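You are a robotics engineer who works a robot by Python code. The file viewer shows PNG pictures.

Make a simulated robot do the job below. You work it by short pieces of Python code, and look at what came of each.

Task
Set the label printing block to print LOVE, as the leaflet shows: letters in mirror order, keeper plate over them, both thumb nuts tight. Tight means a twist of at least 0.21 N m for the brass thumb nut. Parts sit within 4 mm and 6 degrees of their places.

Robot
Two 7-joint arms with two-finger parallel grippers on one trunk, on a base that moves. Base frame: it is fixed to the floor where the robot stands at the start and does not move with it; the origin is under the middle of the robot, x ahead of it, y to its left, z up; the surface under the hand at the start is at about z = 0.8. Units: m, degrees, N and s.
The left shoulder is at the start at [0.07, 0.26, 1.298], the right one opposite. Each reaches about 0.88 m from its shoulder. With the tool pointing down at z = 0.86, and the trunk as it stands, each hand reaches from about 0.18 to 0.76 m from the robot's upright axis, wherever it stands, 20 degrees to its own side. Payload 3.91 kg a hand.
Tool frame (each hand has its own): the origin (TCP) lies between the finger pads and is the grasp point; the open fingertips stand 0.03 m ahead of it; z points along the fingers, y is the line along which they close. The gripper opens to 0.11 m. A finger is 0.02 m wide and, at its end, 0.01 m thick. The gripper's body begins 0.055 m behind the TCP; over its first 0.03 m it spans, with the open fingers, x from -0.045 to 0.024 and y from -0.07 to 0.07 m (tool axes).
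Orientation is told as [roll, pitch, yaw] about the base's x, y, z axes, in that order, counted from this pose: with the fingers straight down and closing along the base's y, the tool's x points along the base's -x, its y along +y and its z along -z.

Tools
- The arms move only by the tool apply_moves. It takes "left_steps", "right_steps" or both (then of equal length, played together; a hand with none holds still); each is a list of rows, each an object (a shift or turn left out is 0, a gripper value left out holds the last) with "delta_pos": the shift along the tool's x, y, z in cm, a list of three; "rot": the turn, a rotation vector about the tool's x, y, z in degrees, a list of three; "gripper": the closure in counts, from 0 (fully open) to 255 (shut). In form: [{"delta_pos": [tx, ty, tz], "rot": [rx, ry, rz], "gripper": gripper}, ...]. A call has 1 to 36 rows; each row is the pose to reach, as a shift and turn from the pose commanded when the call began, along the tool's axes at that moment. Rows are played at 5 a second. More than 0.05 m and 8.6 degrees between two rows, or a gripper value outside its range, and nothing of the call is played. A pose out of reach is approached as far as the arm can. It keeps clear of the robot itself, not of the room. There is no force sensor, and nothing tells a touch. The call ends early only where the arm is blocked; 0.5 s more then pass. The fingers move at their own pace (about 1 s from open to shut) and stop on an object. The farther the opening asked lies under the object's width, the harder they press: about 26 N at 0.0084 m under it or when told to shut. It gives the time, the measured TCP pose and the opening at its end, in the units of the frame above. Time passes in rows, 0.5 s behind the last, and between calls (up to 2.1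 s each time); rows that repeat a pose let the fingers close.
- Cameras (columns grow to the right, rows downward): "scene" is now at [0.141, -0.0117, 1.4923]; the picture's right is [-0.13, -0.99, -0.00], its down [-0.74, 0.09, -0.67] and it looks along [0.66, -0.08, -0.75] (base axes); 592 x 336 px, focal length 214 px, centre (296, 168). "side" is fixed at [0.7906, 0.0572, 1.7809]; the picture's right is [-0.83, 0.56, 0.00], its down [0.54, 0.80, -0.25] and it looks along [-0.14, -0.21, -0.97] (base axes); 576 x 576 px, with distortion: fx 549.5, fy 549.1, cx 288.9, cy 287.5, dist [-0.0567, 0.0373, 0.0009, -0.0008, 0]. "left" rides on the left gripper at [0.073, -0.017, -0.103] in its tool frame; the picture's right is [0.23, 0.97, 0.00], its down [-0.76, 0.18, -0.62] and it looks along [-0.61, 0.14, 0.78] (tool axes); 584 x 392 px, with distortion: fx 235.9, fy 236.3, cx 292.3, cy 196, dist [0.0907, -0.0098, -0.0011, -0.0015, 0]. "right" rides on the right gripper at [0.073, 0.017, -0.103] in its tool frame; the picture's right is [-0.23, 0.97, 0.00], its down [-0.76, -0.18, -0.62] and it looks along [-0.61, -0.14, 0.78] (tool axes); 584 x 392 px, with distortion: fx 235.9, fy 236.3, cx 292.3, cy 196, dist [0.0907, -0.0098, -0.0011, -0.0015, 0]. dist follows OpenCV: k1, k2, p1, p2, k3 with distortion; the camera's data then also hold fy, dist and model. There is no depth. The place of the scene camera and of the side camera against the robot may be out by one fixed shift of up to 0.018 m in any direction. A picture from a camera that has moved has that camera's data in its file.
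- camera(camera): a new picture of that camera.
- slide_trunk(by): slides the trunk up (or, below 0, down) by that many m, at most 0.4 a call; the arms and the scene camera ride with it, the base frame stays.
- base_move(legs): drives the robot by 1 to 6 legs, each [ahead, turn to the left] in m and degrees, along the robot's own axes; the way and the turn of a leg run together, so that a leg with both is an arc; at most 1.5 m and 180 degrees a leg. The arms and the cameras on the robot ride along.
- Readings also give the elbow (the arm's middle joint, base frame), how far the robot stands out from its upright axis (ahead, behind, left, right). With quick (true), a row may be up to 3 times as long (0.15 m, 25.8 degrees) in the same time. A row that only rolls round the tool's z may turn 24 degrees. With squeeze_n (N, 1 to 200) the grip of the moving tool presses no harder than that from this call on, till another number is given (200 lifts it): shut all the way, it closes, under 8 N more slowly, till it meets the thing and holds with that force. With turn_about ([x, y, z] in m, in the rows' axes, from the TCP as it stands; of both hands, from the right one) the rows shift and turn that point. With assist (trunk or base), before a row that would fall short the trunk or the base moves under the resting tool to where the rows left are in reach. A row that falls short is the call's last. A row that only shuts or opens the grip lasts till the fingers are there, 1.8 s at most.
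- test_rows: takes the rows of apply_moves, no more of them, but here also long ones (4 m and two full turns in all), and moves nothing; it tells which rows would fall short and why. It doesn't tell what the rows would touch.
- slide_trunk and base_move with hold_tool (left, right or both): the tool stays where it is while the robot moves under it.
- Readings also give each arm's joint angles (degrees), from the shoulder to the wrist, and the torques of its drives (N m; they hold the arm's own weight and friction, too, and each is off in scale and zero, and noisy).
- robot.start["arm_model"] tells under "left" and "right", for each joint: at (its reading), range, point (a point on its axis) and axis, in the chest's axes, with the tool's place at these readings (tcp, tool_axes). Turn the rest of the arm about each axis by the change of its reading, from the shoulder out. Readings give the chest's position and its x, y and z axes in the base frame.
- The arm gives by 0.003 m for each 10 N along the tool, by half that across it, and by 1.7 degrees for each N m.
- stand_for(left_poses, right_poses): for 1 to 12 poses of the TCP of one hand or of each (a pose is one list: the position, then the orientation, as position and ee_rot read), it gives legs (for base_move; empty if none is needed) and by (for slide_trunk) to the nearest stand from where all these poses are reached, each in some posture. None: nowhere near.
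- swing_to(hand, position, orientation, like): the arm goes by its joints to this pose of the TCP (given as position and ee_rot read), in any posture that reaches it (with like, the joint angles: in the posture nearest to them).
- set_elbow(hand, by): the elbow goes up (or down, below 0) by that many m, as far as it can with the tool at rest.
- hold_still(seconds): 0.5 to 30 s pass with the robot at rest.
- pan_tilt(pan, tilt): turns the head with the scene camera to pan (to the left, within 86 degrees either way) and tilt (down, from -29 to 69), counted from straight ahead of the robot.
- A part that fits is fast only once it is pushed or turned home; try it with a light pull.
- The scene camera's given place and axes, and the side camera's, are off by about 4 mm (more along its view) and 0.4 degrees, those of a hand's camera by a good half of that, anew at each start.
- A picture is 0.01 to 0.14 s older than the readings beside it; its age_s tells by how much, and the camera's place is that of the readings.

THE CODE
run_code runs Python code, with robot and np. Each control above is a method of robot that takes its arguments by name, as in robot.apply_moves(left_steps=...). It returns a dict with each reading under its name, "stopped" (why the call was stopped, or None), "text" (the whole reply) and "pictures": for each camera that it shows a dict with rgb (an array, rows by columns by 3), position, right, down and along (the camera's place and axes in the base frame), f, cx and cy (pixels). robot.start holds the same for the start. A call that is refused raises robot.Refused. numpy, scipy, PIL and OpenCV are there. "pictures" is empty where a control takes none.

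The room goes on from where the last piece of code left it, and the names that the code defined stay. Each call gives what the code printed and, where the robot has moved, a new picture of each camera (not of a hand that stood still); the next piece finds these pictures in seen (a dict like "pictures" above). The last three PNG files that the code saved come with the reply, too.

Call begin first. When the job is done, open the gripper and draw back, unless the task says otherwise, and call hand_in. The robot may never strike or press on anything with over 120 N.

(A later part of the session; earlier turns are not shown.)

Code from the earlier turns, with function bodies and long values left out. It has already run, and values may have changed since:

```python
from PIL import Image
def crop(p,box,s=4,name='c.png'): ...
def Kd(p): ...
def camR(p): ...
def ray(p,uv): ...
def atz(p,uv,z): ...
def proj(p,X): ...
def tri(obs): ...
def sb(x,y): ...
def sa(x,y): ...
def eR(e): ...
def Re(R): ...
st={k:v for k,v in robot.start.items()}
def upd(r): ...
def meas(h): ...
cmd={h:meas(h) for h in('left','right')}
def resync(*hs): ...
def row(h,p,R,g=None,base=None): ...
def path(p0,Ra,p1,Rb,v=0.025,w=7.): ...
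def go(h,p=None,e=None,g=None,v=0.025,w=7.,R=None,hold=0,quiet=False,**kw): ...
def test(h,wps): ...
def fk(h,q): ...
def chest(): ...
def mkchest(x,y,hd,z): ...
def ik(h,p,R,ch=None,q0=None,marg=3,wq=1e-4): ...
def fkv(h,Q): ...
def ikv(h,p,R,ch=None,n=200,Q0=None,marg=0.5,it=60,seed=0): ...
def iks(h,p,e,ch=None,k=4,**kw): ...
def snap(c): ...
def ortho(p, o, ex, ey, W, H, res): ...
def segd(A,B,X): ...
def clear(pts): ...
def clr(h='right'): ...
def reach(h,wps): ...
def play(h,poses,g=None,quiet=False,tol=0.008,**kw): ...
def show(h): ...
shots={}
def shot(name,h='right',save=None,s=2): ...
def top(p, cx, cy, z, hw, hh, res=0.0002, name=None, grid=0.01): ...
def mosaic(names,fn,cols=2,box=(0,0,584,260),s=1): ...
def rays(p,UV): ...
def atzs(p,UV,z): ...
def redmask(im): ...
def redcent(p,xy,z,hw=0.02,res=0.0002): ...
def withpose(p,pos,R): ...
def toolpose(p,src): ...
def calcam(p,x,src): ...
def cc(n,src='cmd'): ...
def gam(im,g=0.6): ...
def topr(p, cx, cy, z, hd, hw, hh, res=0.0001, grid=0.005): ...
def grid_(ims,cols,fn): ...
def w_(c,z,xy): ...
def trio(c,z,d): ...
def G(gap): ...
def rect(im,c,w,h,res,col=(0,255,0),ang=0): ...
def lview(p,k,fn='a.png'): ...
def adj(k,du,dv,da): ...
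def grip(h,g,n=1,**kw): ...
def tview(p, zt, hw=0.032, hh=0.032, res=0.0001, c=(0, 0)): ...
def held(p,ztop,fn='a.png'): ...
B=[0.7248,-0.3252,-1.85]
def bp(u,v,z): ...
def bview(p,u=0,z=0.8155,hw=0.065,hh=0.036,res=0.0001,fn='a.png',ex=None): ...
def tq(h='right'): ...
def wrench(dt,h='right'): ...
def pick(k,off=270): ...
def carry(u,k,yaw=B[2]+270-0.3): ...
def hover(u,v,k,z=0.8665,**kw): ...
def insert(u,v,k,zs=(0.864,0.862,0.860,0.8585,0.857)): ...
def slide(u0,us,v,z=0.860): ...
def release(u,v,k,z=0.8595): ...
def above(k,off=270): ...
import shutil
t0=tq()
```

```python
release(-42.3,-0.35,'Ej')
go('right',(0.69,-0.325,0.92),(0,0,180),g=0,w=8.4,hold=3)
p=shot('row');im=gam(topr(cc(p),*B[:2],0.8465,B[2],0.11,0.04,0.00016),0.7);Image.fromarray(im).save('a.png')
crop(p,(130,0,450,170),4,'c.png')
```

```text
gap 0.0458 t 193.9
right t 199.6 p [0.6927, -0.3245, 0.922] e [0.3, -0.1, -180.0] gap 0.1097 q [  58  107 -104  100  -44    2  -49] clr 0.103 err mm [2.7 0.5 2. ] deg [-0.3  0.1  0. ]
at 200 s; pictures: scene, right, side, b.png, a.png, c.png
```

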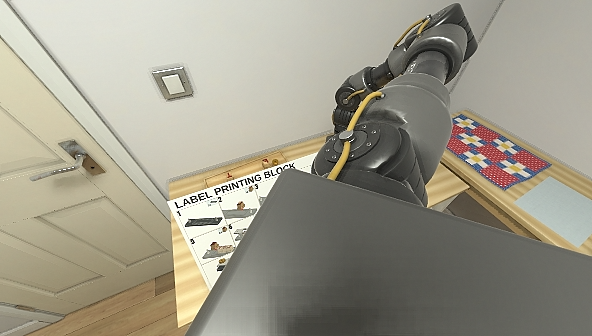

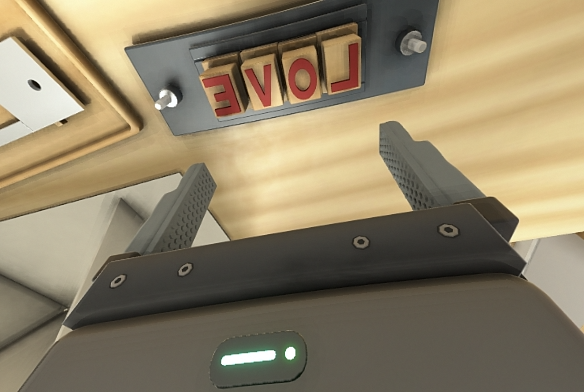

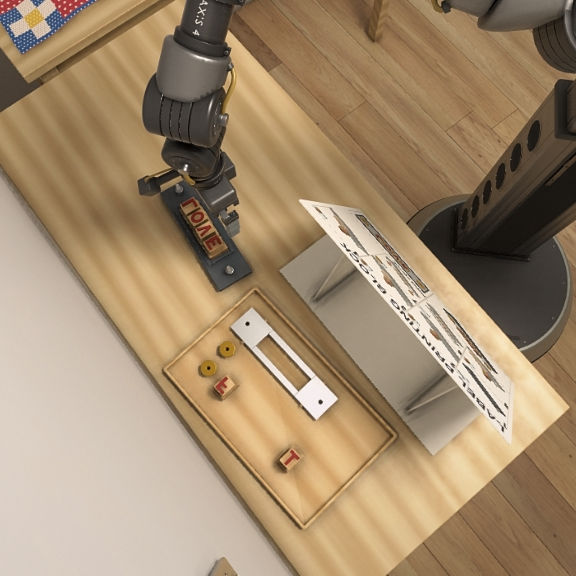

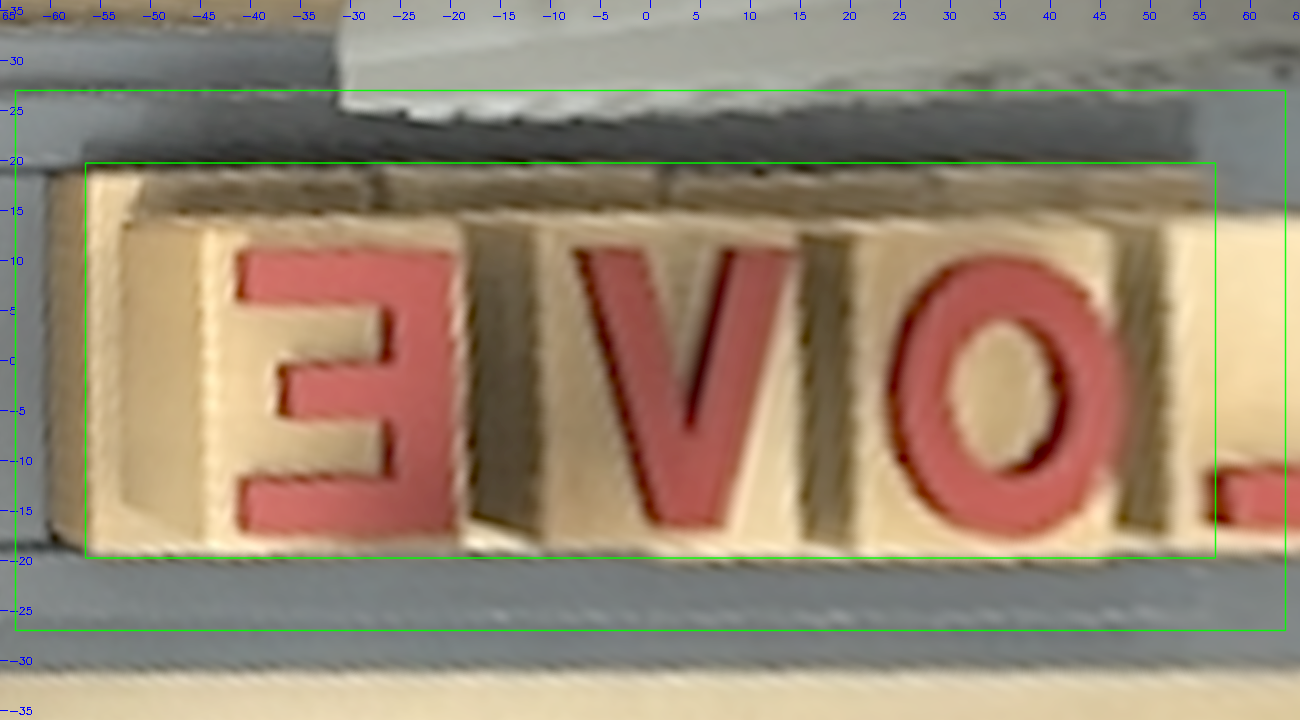

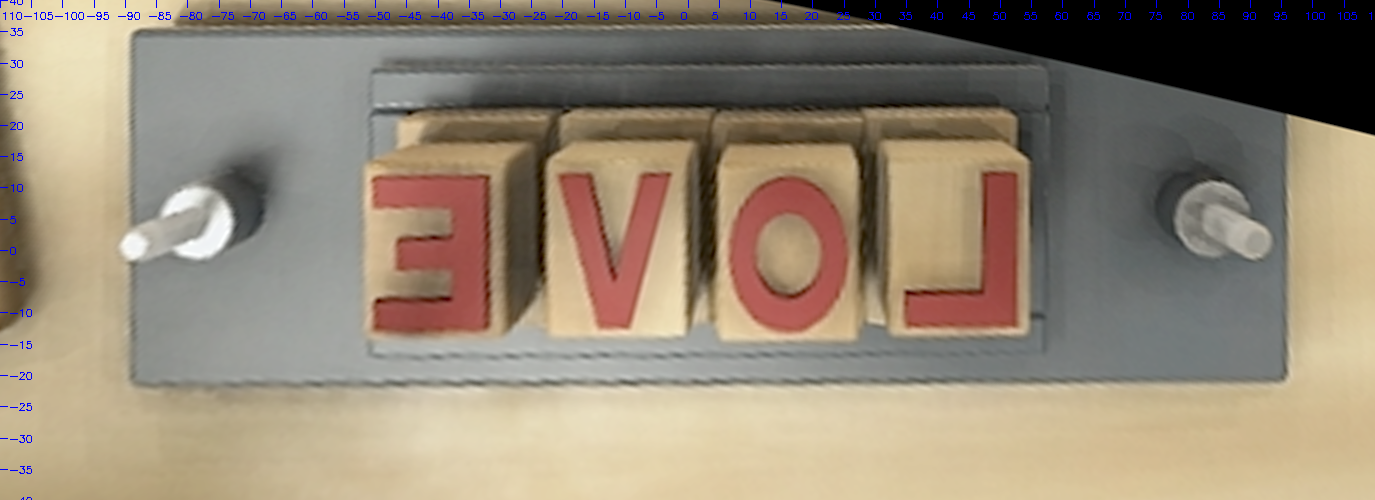

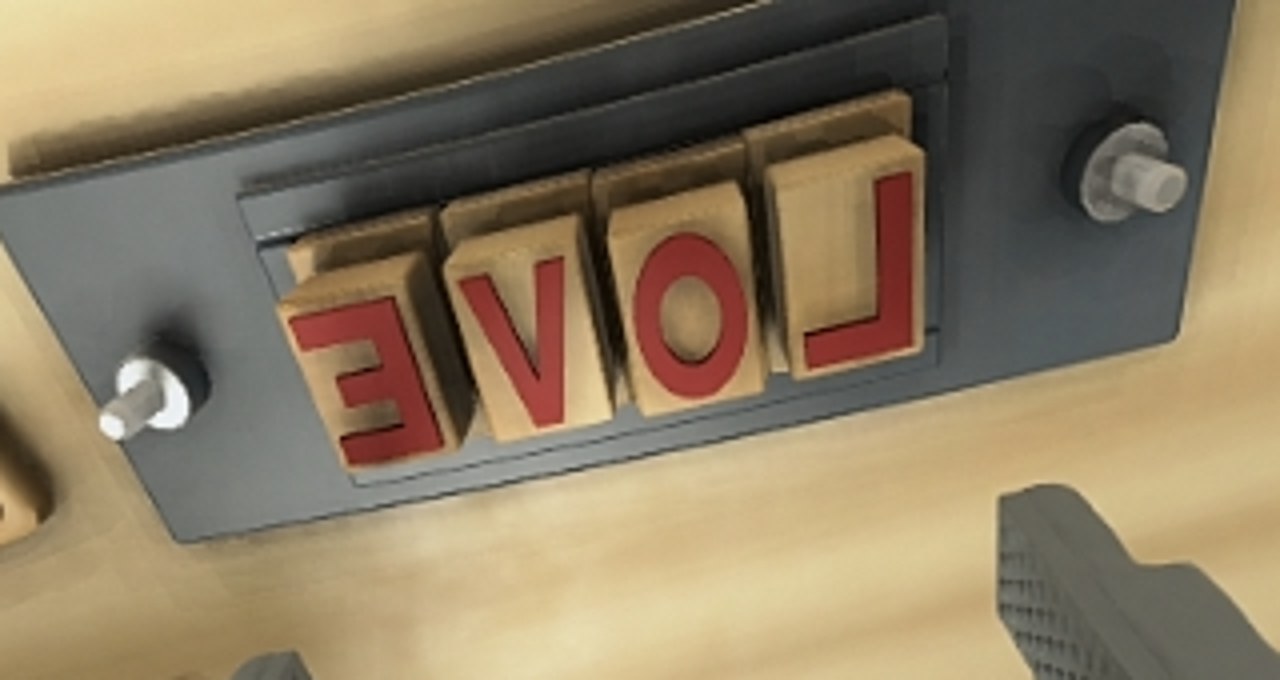

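```python
def fromtop(n,px,py,cx=0.725,cy=-0.33,z=0.815,hw=0.135,hh=0.045,res=0.0002):
    return (cc(n),proj(cc(n),np.array([cx+hh-py*res,cy+hw-px*res,z]))[0])
def fromb(n,u,v,z,u0=0): return (cc(n),proj(cc(n),bp(u+u0,v,z))[0])
def tob(X):
    a=np.radians(B[2]);d=np.array(X[:2])-B[:2];return np.round([1000*(d@[np.sin(a),-np.cos(a)]),1000*(d@[np.cos(a),np.sin(a)]),1000*X[2]],1)
for nm,o in dict(tipL=[fromtop('b3',97,699-450),fromtop('b0',127,190),fromb('row',-88.8,0.8,0.8465),fromb('Ea',-27.8,-3.9,0.8155,-62.5)],
  colL=[fromtop('b3',166,669-450),fromtop('b0',176,204),fromb('row',-78.5,4.6,0.8465),fromb('Ea',-31,-1.4,0.8155,-62.5)],
  tipR=[fromtop('b3',1161,731-450),fromtop('b4',1210,718-450),fromtop('b2',1103,233),fromb('row',90.8,1.4,0.8465)],
  colR=[fromtop('b3',1124,701-450),fromtop('b4',1136,695-450),fromtop('b2',1114,243),fromb('row',84,5,0.8465)]).items():
    X,r=tri(o);print(nm,X,tob(X),r)
PL=[0.7385,-0.044,9]
ims=[topr(cc(n),*PL[:2],0.815,PL[2],0.125,0.04,0.0002) for n in('c3','c4','c2','c6')]
grid_(ims[:2],1,'a.png');grid_(ims[2:],1,'b.png')
```

```text
tipL [ 0.7275 -0.2319  0.84  ] [-93.3  -0.3 840. ] [array([ 0.3, -0.5]), array([1.6, 0.2]), array([-1.1, -0.4]), array([1.1, 0.9])]
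colL [ 0.7275 -0.2317  0.8199] [-93.5  -0.3 819.9] [array([ 0.6, -0.2]), array([1.4, 0.4]), array([-1. , -0.7]), array([1.1, 0.8])]
tipR [ 0.7214 -0.4185  0.839 ] [ 93.3  -0.4 839. ] [array([ 1.2, -0.6]), array([-1.3,  0.1]), array([-1.7, -0.3]), array([-1. ,  0.4])]
colR [ 0.7214 -0.4185  0.8201] [ 93.4  -0.4 820.1] [array([ 0.8, -0.5]), array([-0.9,  0.2]), array([-1. , -0.2]), array([-0.8,  0.1])]
at 200 s; pictures: a.png, b.png
```

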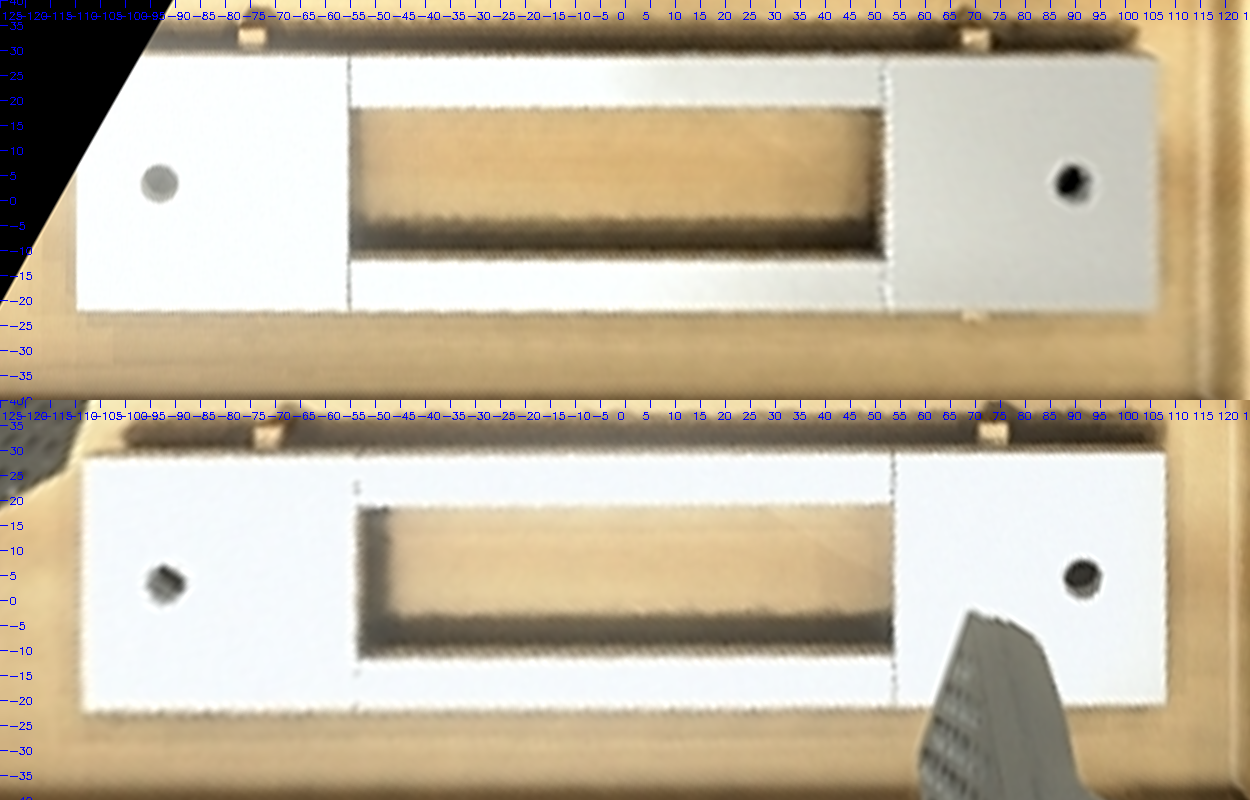

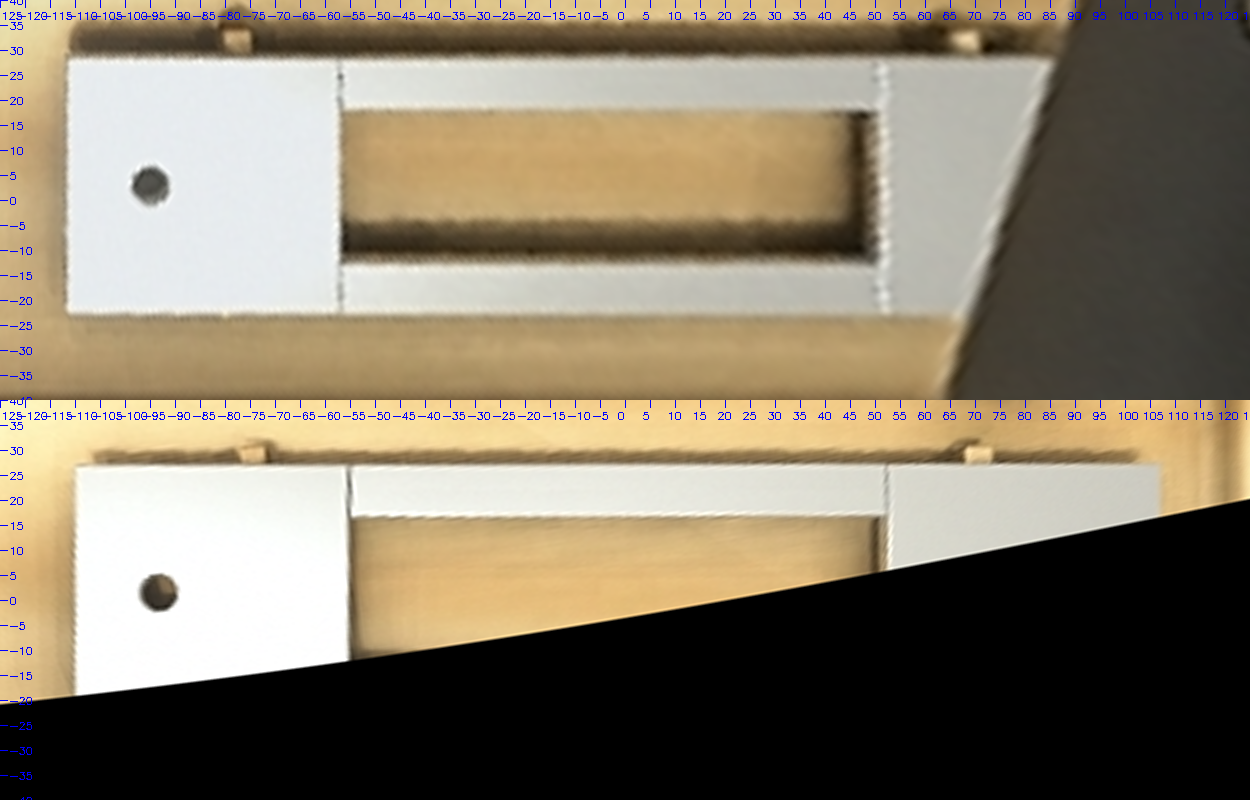

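```python
print(trio(PL,0.815,dict(c3=(-93,3.4),c4=(-91.8,3.3),c2=(-94.8,3.1),c6=(-93.2,1.5))))
print(trio(PL,0.815,dict(c3=(89.6,3.6),c4=(91.6,4.4))))
print(trio(PL,0.815,dict(c3=(106.8,28.5),c4=(108.2,29.8),c6=(107,27))))
print(trio(PL,0.815,dict(c4=(-108.4,28.4),c2=(-111.3,28.3),c6=(-109.8,26.8))))
PL=[*w_(PL,0,(-1.5,2.2))[:2],9.1]
def pp(u,v,z): return w_(PL,z,(u,v))
go('right',(0.76,-0.25,0.93),(0,0,230),g=G(0.075),w=8.4,quiet=True)
go('right',pp(-27,0,0.92),(0,0,PL[2]+270),w=8.4)
go('right',pp(-27,0,0.86),v=0.015,hold=3)
p=shot('P0')
im=topr(cc(p),*pp(-27,0,0)[:2],0.812,PL[2],0.085,0.04,0.000125);rect(im,(27,0),220,52,0.000125);rect(im,(27,0),109,31,0.000125);Image.fromarray(im).save('a.png')
```

```text
(array([0.7255, 0.049 , 0.8114]), [array([-0.6, -0.3]), array([-0. , -0.2]), array([0.3, 0.2]), array([ 0.1, -0.1])])
(array([ 0.7549, -0.1351,  0.8106]), [array([ 0.1, -0.1]), array([0.1, 0.2])])
(array([ 0.7831, -0.1478,  0.8113]), [array([ 0.2, -0.2]), array([0.5, 0.5]), array([0.5, 0.2])])
(array([0.7481, 0.0697, 0.8117]), [array([-0.1, -0.1]), array([0.2, 0.3]), array([ 0.3, -0.2])])
right t 203.6 p [0.735, -0.0148, 0.9196] e [0.0, -0.1, -80.6] gap 0.0752 q [  64   71  -83   98  -74  -11 -116] clr 0.089 err mm [-1.2  0.7 -0.4] deg [-0.1  -0.02  0.3 ]
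right t 205.1 p [0.7369, -0.0181, 0.8626] e [0.1, 0.0, -80.7] gap 0.0752 q [  58   68  -85   91  -65  -12 -121] clr 0.093 err mm [ 0.7 -2.6  2.6] deg [ 0.02 -0.1   0.2 ]
at 205 s; pictures: scene, right, side, a.png
```

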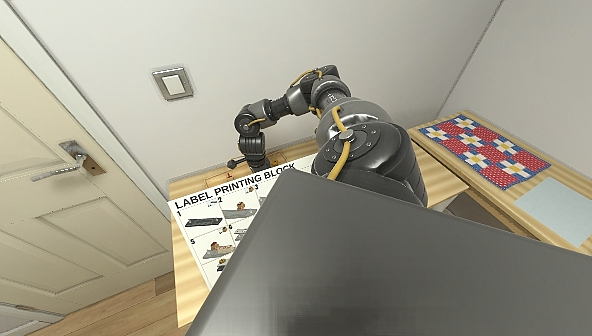

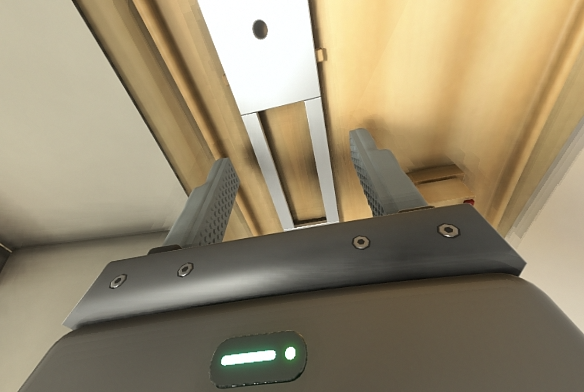

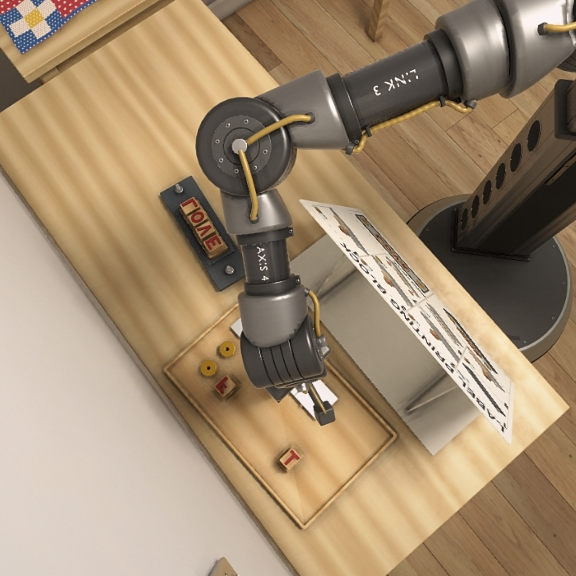

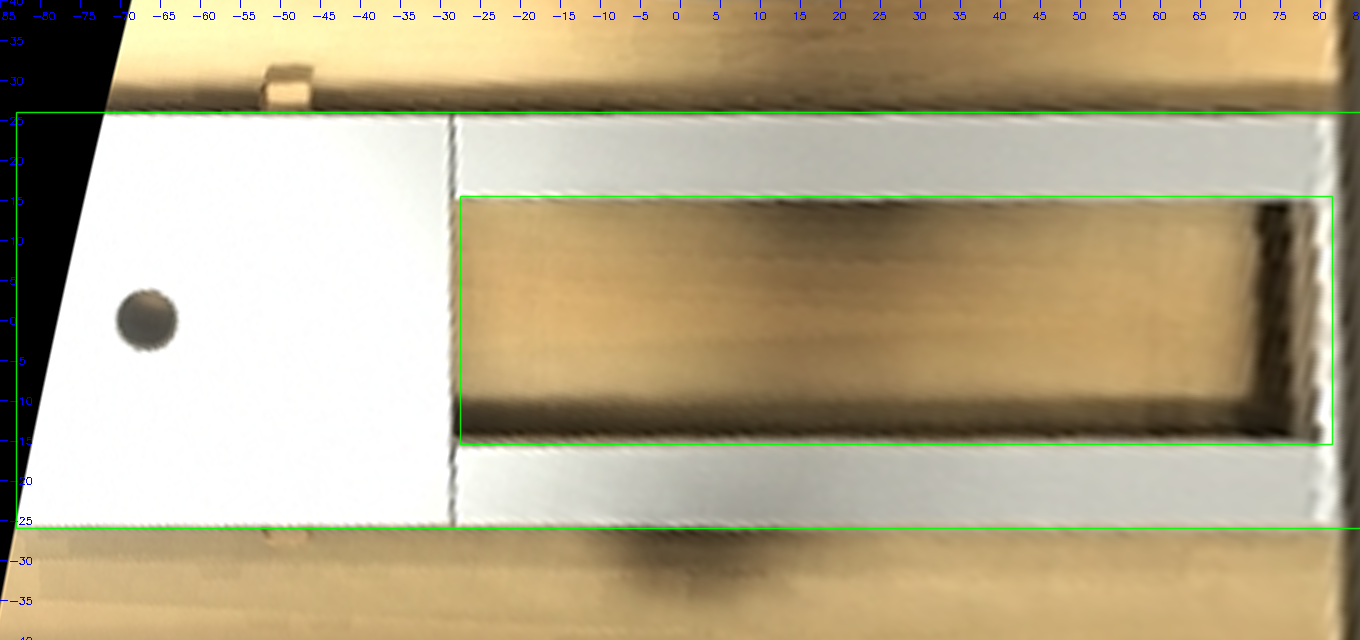

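```python
im=topr(cc(p),*pp(-27,0,0)[:2],0.812,PL[2],0.07,0.07,0.0002);Image.fromarray(im).save('b.png')
go('right',pp(-27,0,0.848),g=G(0.062),v=0.005,hold=2);t0=tq()
for z in (0.843,0.839,0.837,0.835,0.8335,0.832,0.8305):
    go('right',pp(-27,0,z),hold=1,quiet=True);w=wrench(tq()-t0);print(z,st['right_position'],st['right_ee_rot'],w.round(1))
    if w[2]>4.5: break
crop(shot('P1'),(150,0,450,240),4,'a.png')
```

```text
right t 206.2 p [0.7381, -0.0169, 0.8493] e [0.1, 0.0, -80.8] gap 0.0622 q [  56   67  -85   89  -64  -12 -122] clr 0.087 err mm [ 1.9 -1.4  1.3] deg [ 0.02 -0.1   0.1 ]
0.843 [0.7359, -0.0164, 0.8457] [0.1, -0.1, -80.8] [ 1.1  0.3 -2.7]
0.839 [0.7368, -0.0164, 0.8405] [0.1, 0.0, -80.7] [ 0.8 -0.1 -1.5]
0.837 [0.7364, -0.0164, 0.8381] [0.1, 0.0, -80.7] [ 0.2  0.  -1.3]
0.835 [0.737, -0.0161, 0.8368] [0.1, 0.0, -80.7] [ 1.   0.6 -1.4]
0.8335 [0.7369, -0.0165, 0.8354] [0.1, 0.0, -80.7] [ 0.  -0.1 -0.1]
0.832 [0.7369, -0.0165, 0.8354] [0.0, 0.0, -80.8] [1.1 0.1 2.5]
0.8305 [0.7369, -0.0165, 0.8354] [0.0, 0.0, -80.8] [ 0.6 -0.4  5.5]
at 210 s; pictures: scene, right, side, b.png, a.png
```

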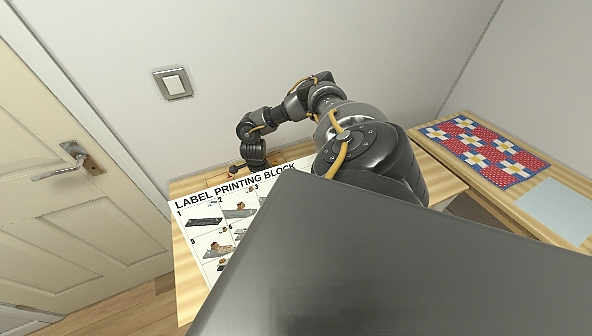

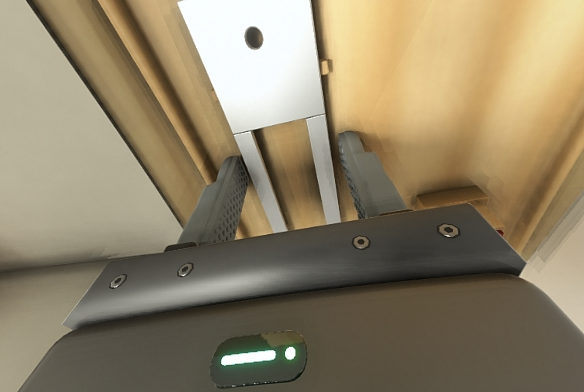

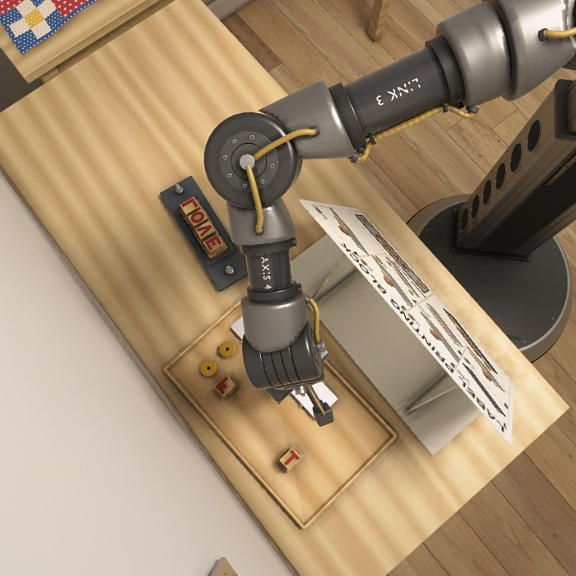

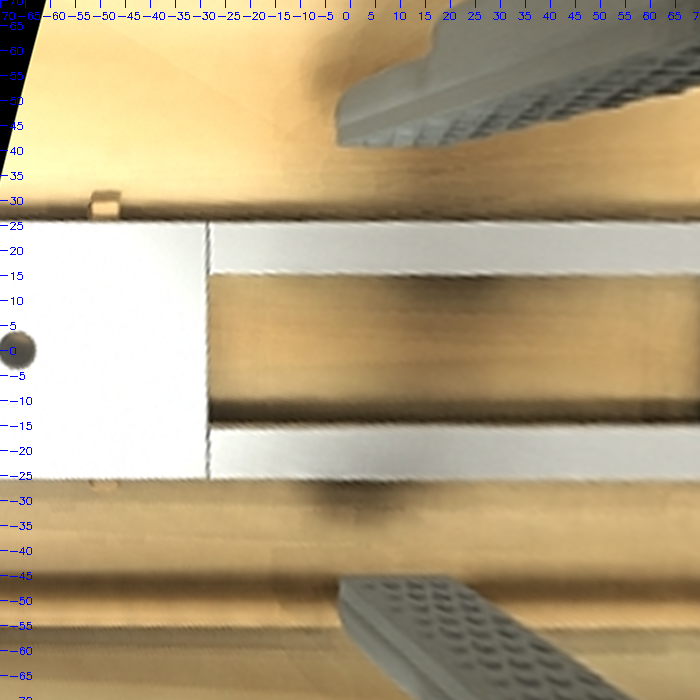

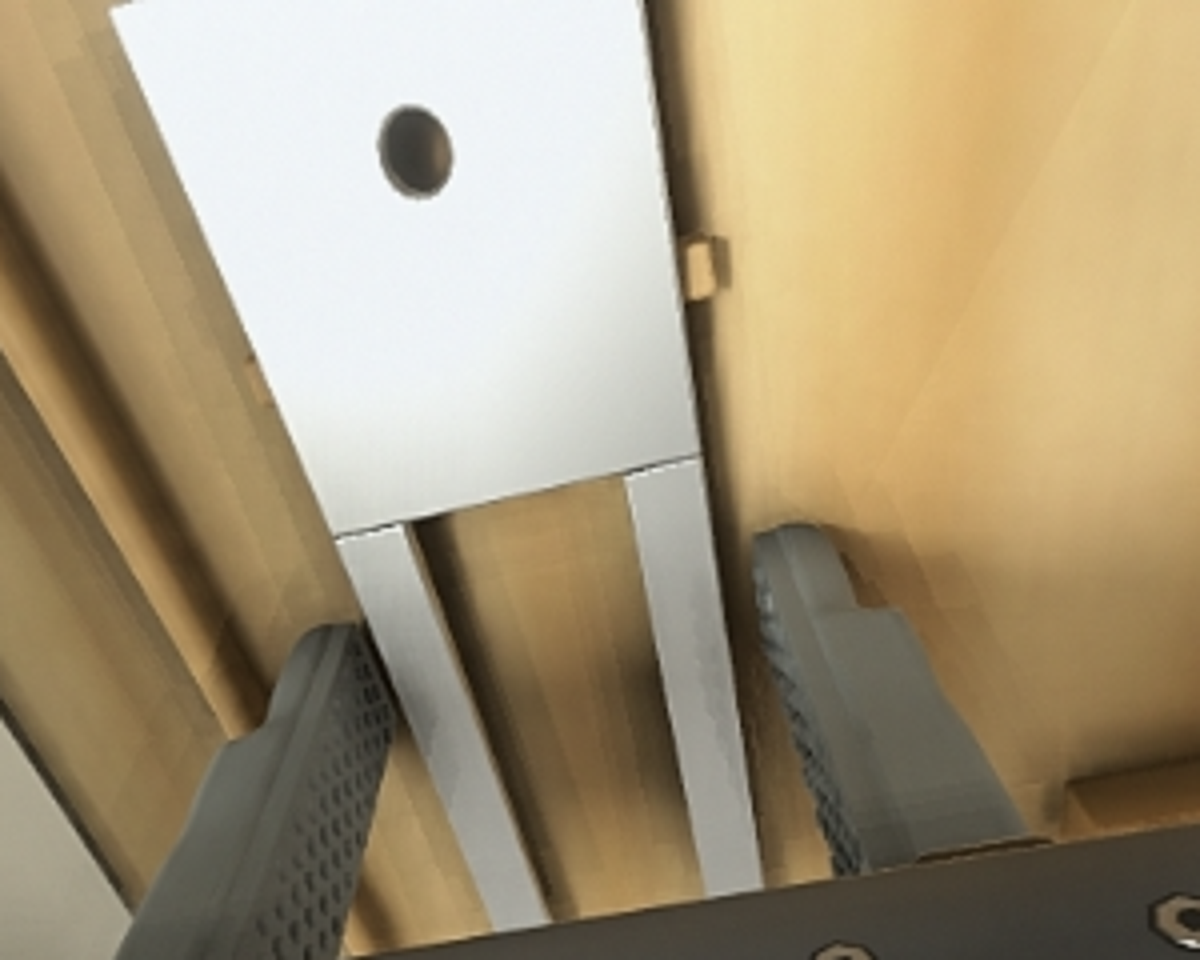

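```python
go('right',pp(-27,0,0.8343),hold=1)
grip('right',G(0.055));grip('right',255,3,squeeze_n=200)
shot('P2')
go('right',pp(-27,0,0.85),v=0.004,hold=2)
shot('P3')
def pview(p,zt=0.0228):
    im=tview(p,zt,0.085,0.035,0.000125);rect(im,(26.3,0),220,52,0.000125);rect(im,(26.3,0),109,31,0.000125);return im
grid_([pview(shots['P2']),pview(shots['P3'])],1,'a.png')
```

```text
right t 210.7 p [0.7371, -0.0165, 0.8354] e [0.0, 0.0, -80.7] gap 0.062 q [  55   66  -86   87  -62  -12 -123] clr 0.08 err mm [ 0.9 -1.   1.1] deg [ 0.  -0.   0.2]
gap 0.0552 t 211.2
gap 0.0512 t 212.4
right t 213.7 p [0.7386, -0.0161, 0.8508] e [0.0, 0.1, -80.8] gap 0.0512 q [  56   67  -85   89  -64  -12 -122] clr 0.087 err mm [ 2.4 -0.6  0.8] deg [0.1  0.02 0.1 ]
at 214 s; pictures: scene, right, side, a.png
```

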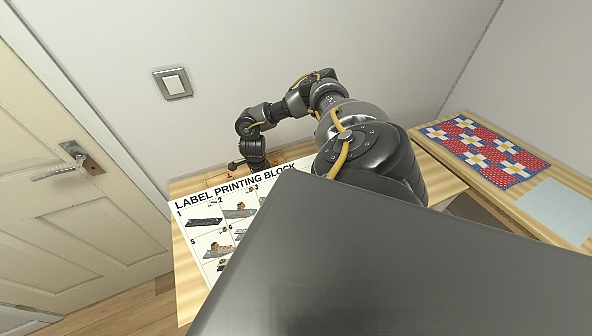

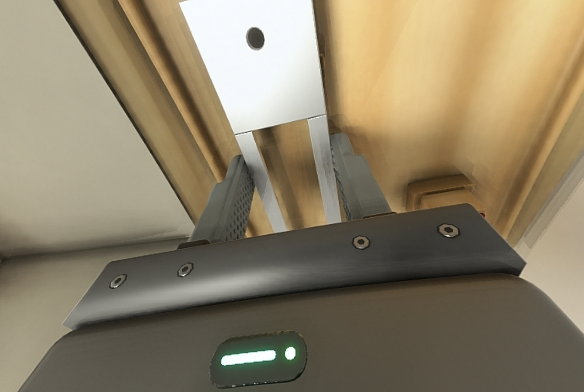

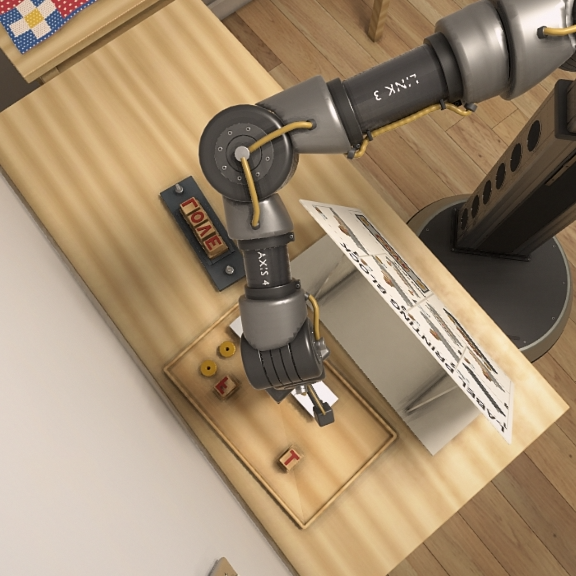

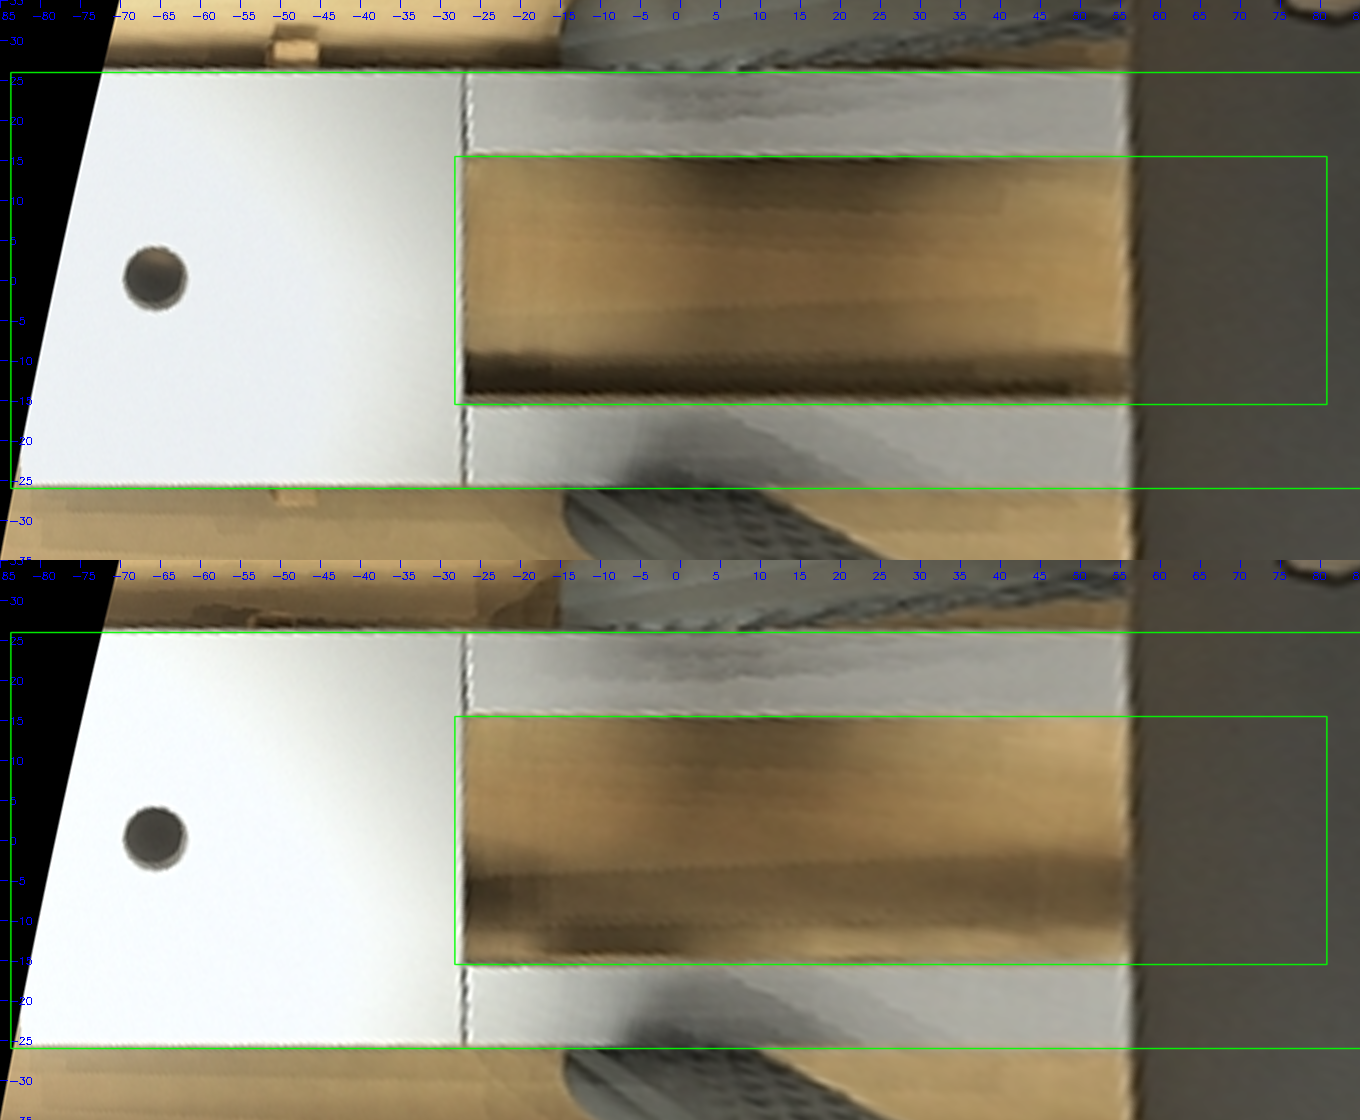

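```python
go('right',pp(-27,0,0.90),v=0.012,quiet=True)
go('right',(0.76,-0.15,0.905),(0,0,B[2]+270-0.2),v=0.02,quiet=True)
go('right',bp(-28.8,-0.3,0.905),v=0.02,quiet=True)
go('right',bp(-28.8,-0.3,0.878),v=0.006,hold=3)
def pv2(k,zs):
    p=shot(k);tz=cmd['right'][0][2]
    grid_([gam(tview(p,tz-z,0.085,0.035,0.000125),0.8) for z in zs],1,'a.png')
pv2('P4',(0.878-0.0228,0.8455))
```

```text
right t 220.9 p [0.7266, -0.297, 0.8814] e [0.0, -0.1, -91.9] gap 0.0512 q [  42   97  -94   91  -38    4 -134] clr 0.104 err mm [ 1.2 -0.6  3.4] deg [-0.1   0.    0.15]
at 221 s; pictures: scene, right, side, a.png
```

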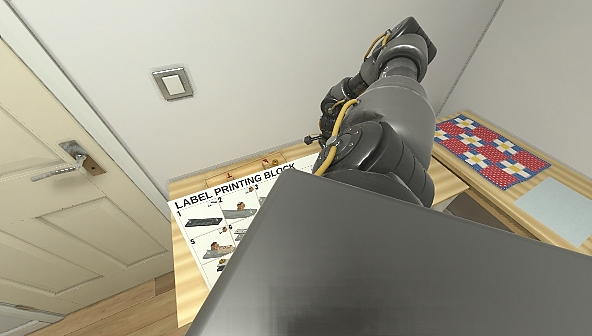

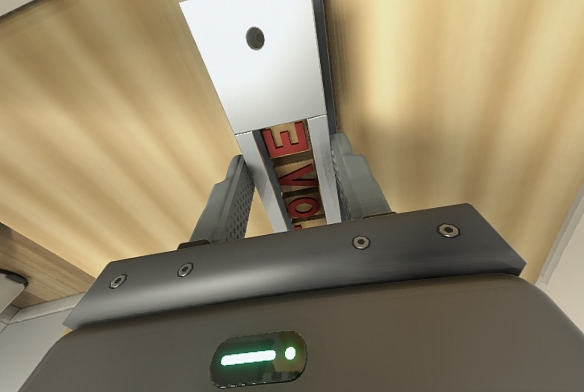

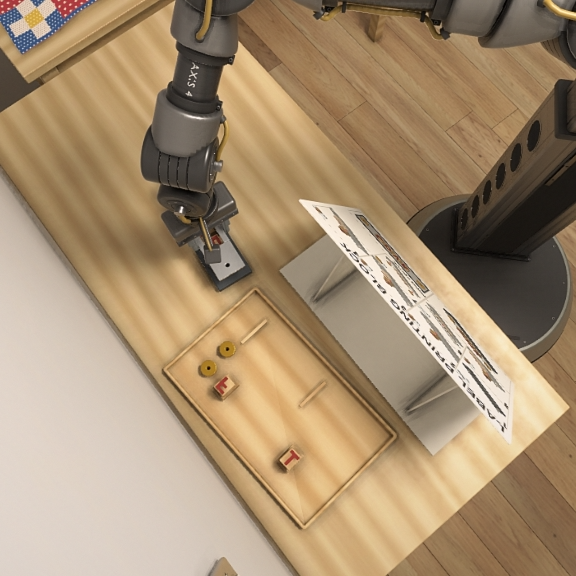

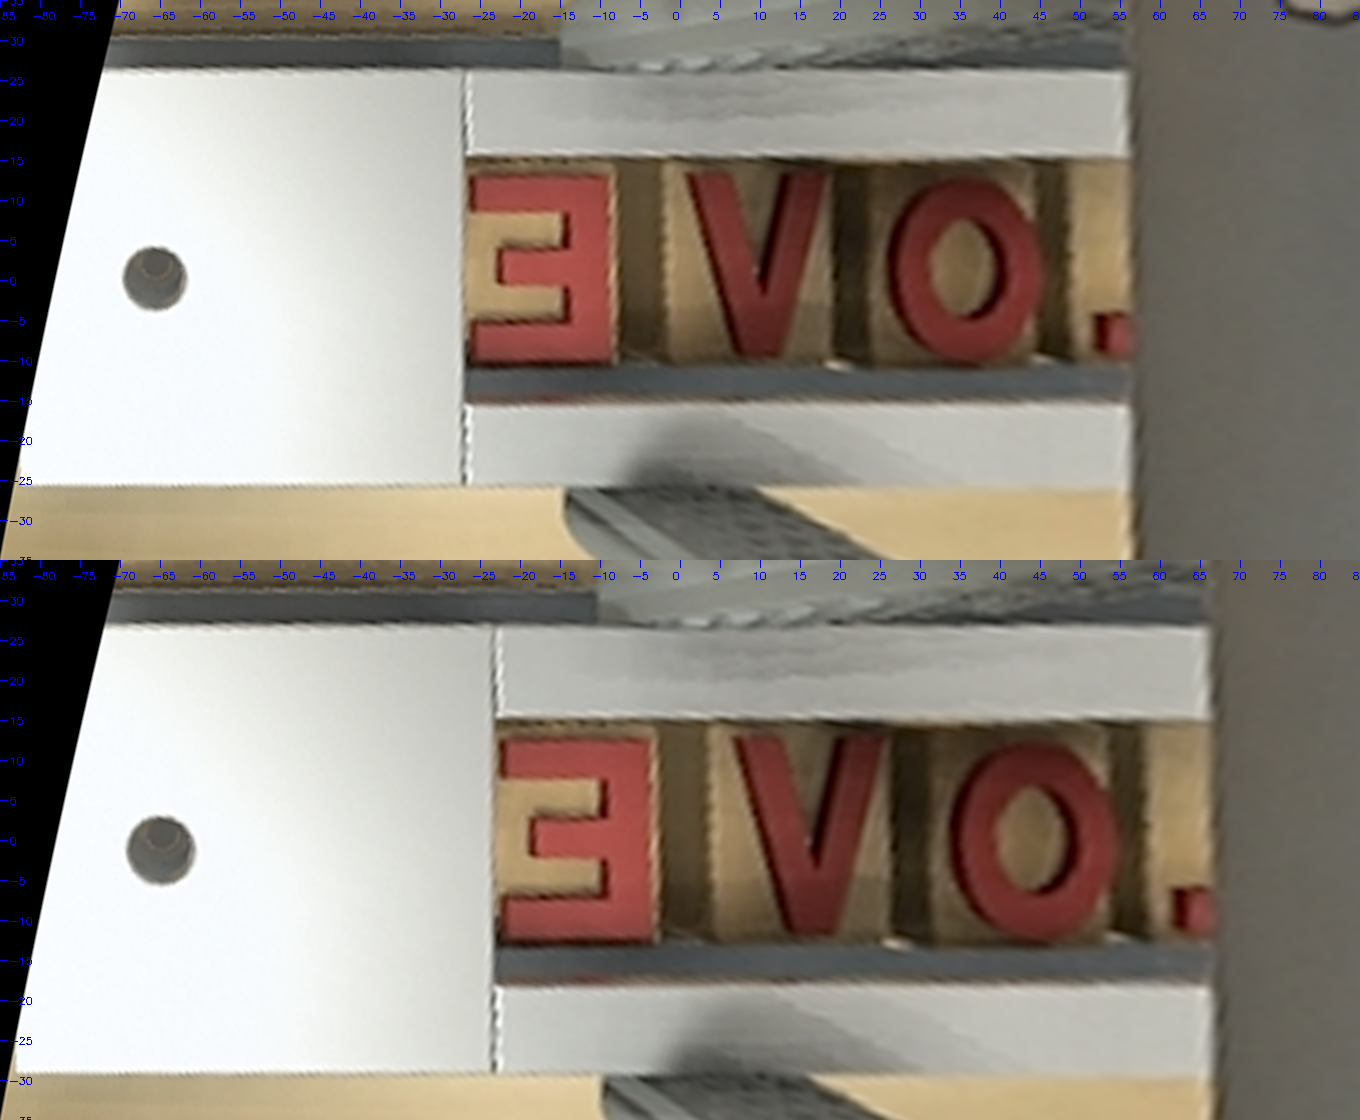

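```python
go('right',bp(-27.9,-0.3,0.875),hold=2);t0=tq()
for z in (0.873,0.871,0.869,0.8675):
    go('right',bp(-27.9,-0.3,z),hold=1,quiet=True);w=wrench(tq()-t0);print(z,st['right_position'],st['right_ee_rot'],w.round(1))
    if w[2]>4: break
pv2('P5',(z-0.0228,0.840))
```

```text
right t 221.6 p [0.7276, -0.2982, 0.8772] e [0.0, 0.0, -91.9] gap 0.0512 q [  42   96  -95   91  -37    4 -134] clr 0.105 err mm [ 2.2 -0.9  2.2] deg [-0.    0.    0.15]
0.873 [0.7274, -0.2988, 0.8738] [0.0, 0.0, -91.9] [-0.9  0.4  3.5]
0.871 [0.7272, -0.2988, 0.8722] [0.0, -0.1, -92.0] [-2.7  0.1  4.1]
at 223 s; pictures: scene, right, side, a.png
```

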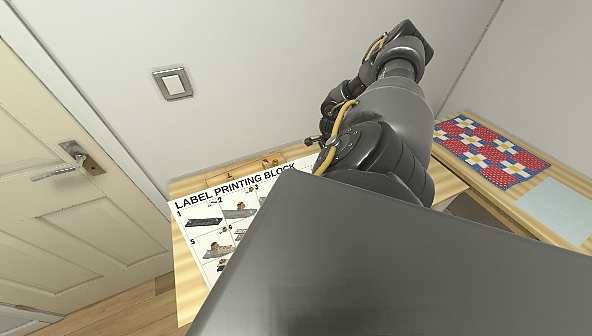

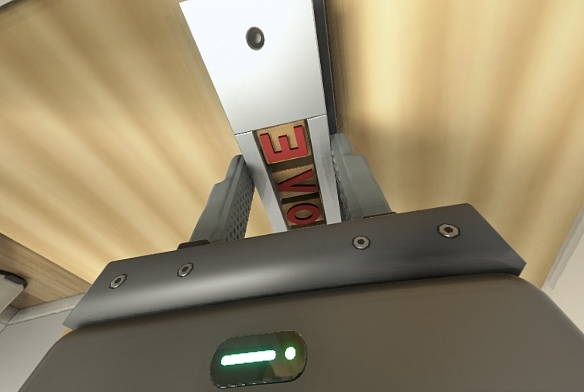

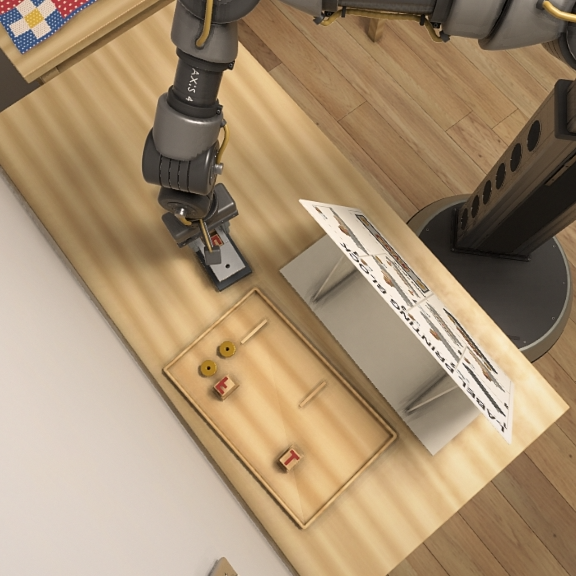

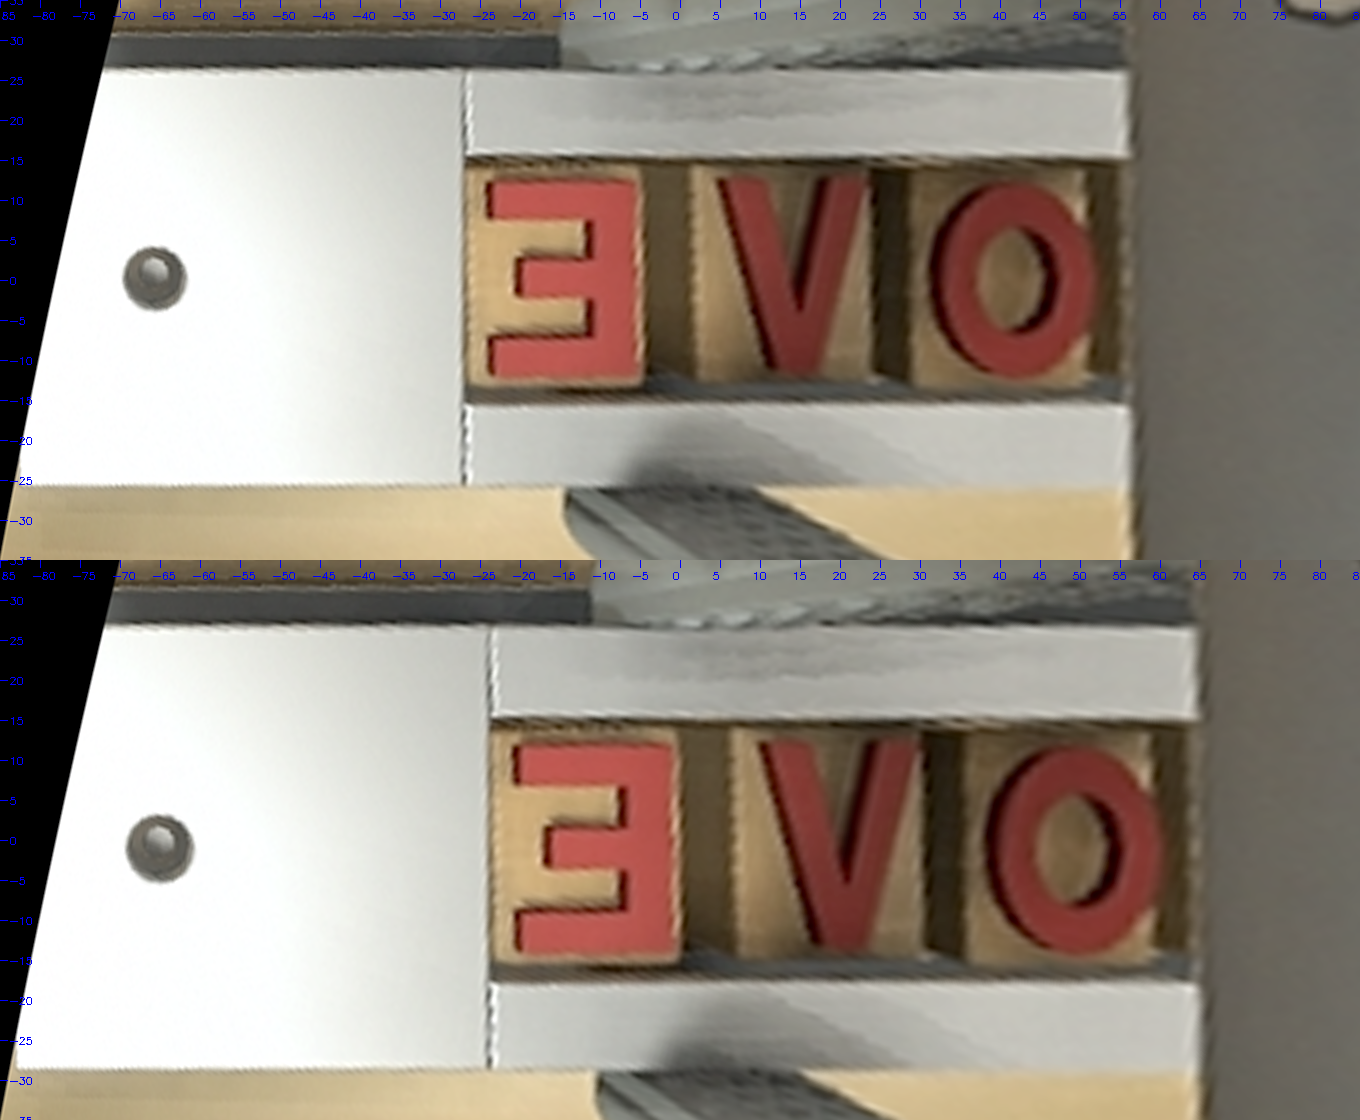

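```python
t0=(t0+tq())/2
for z in (0.869,0.867,0.865,0.863):
    go('right',bp(-27.7,-0.4,z),hold=1,quiet=True);w=wrench(tq()-t0);print(z,st['right_position'],st['right_ee_rot'],w.round(1))
    if w[2]>5: break
pv2('P6',(z-0.0228,0.840))
```

```text
0.869 [0.7273, -0.2987, 0.8717] [0.2, -0.3, -92.0] [ 0.3 -0.1  2.7]
0.867 [0.7277, -0.2993, 0.8699] [0.1, -0.4, -92.0] [-0.3  0.3  4.5]
0.865 [0.7275, -0.2988, 0.8671] [-0.1, -0.7, -92.0] [-0.1 -1.2  2.6]
0.863 [0.7272, -0.2994, 0.866] [-0.1, -0.7, -91.9] [-1.  -0.   4.8]
at 225 s; pictures: scene, right, side, a.png
```

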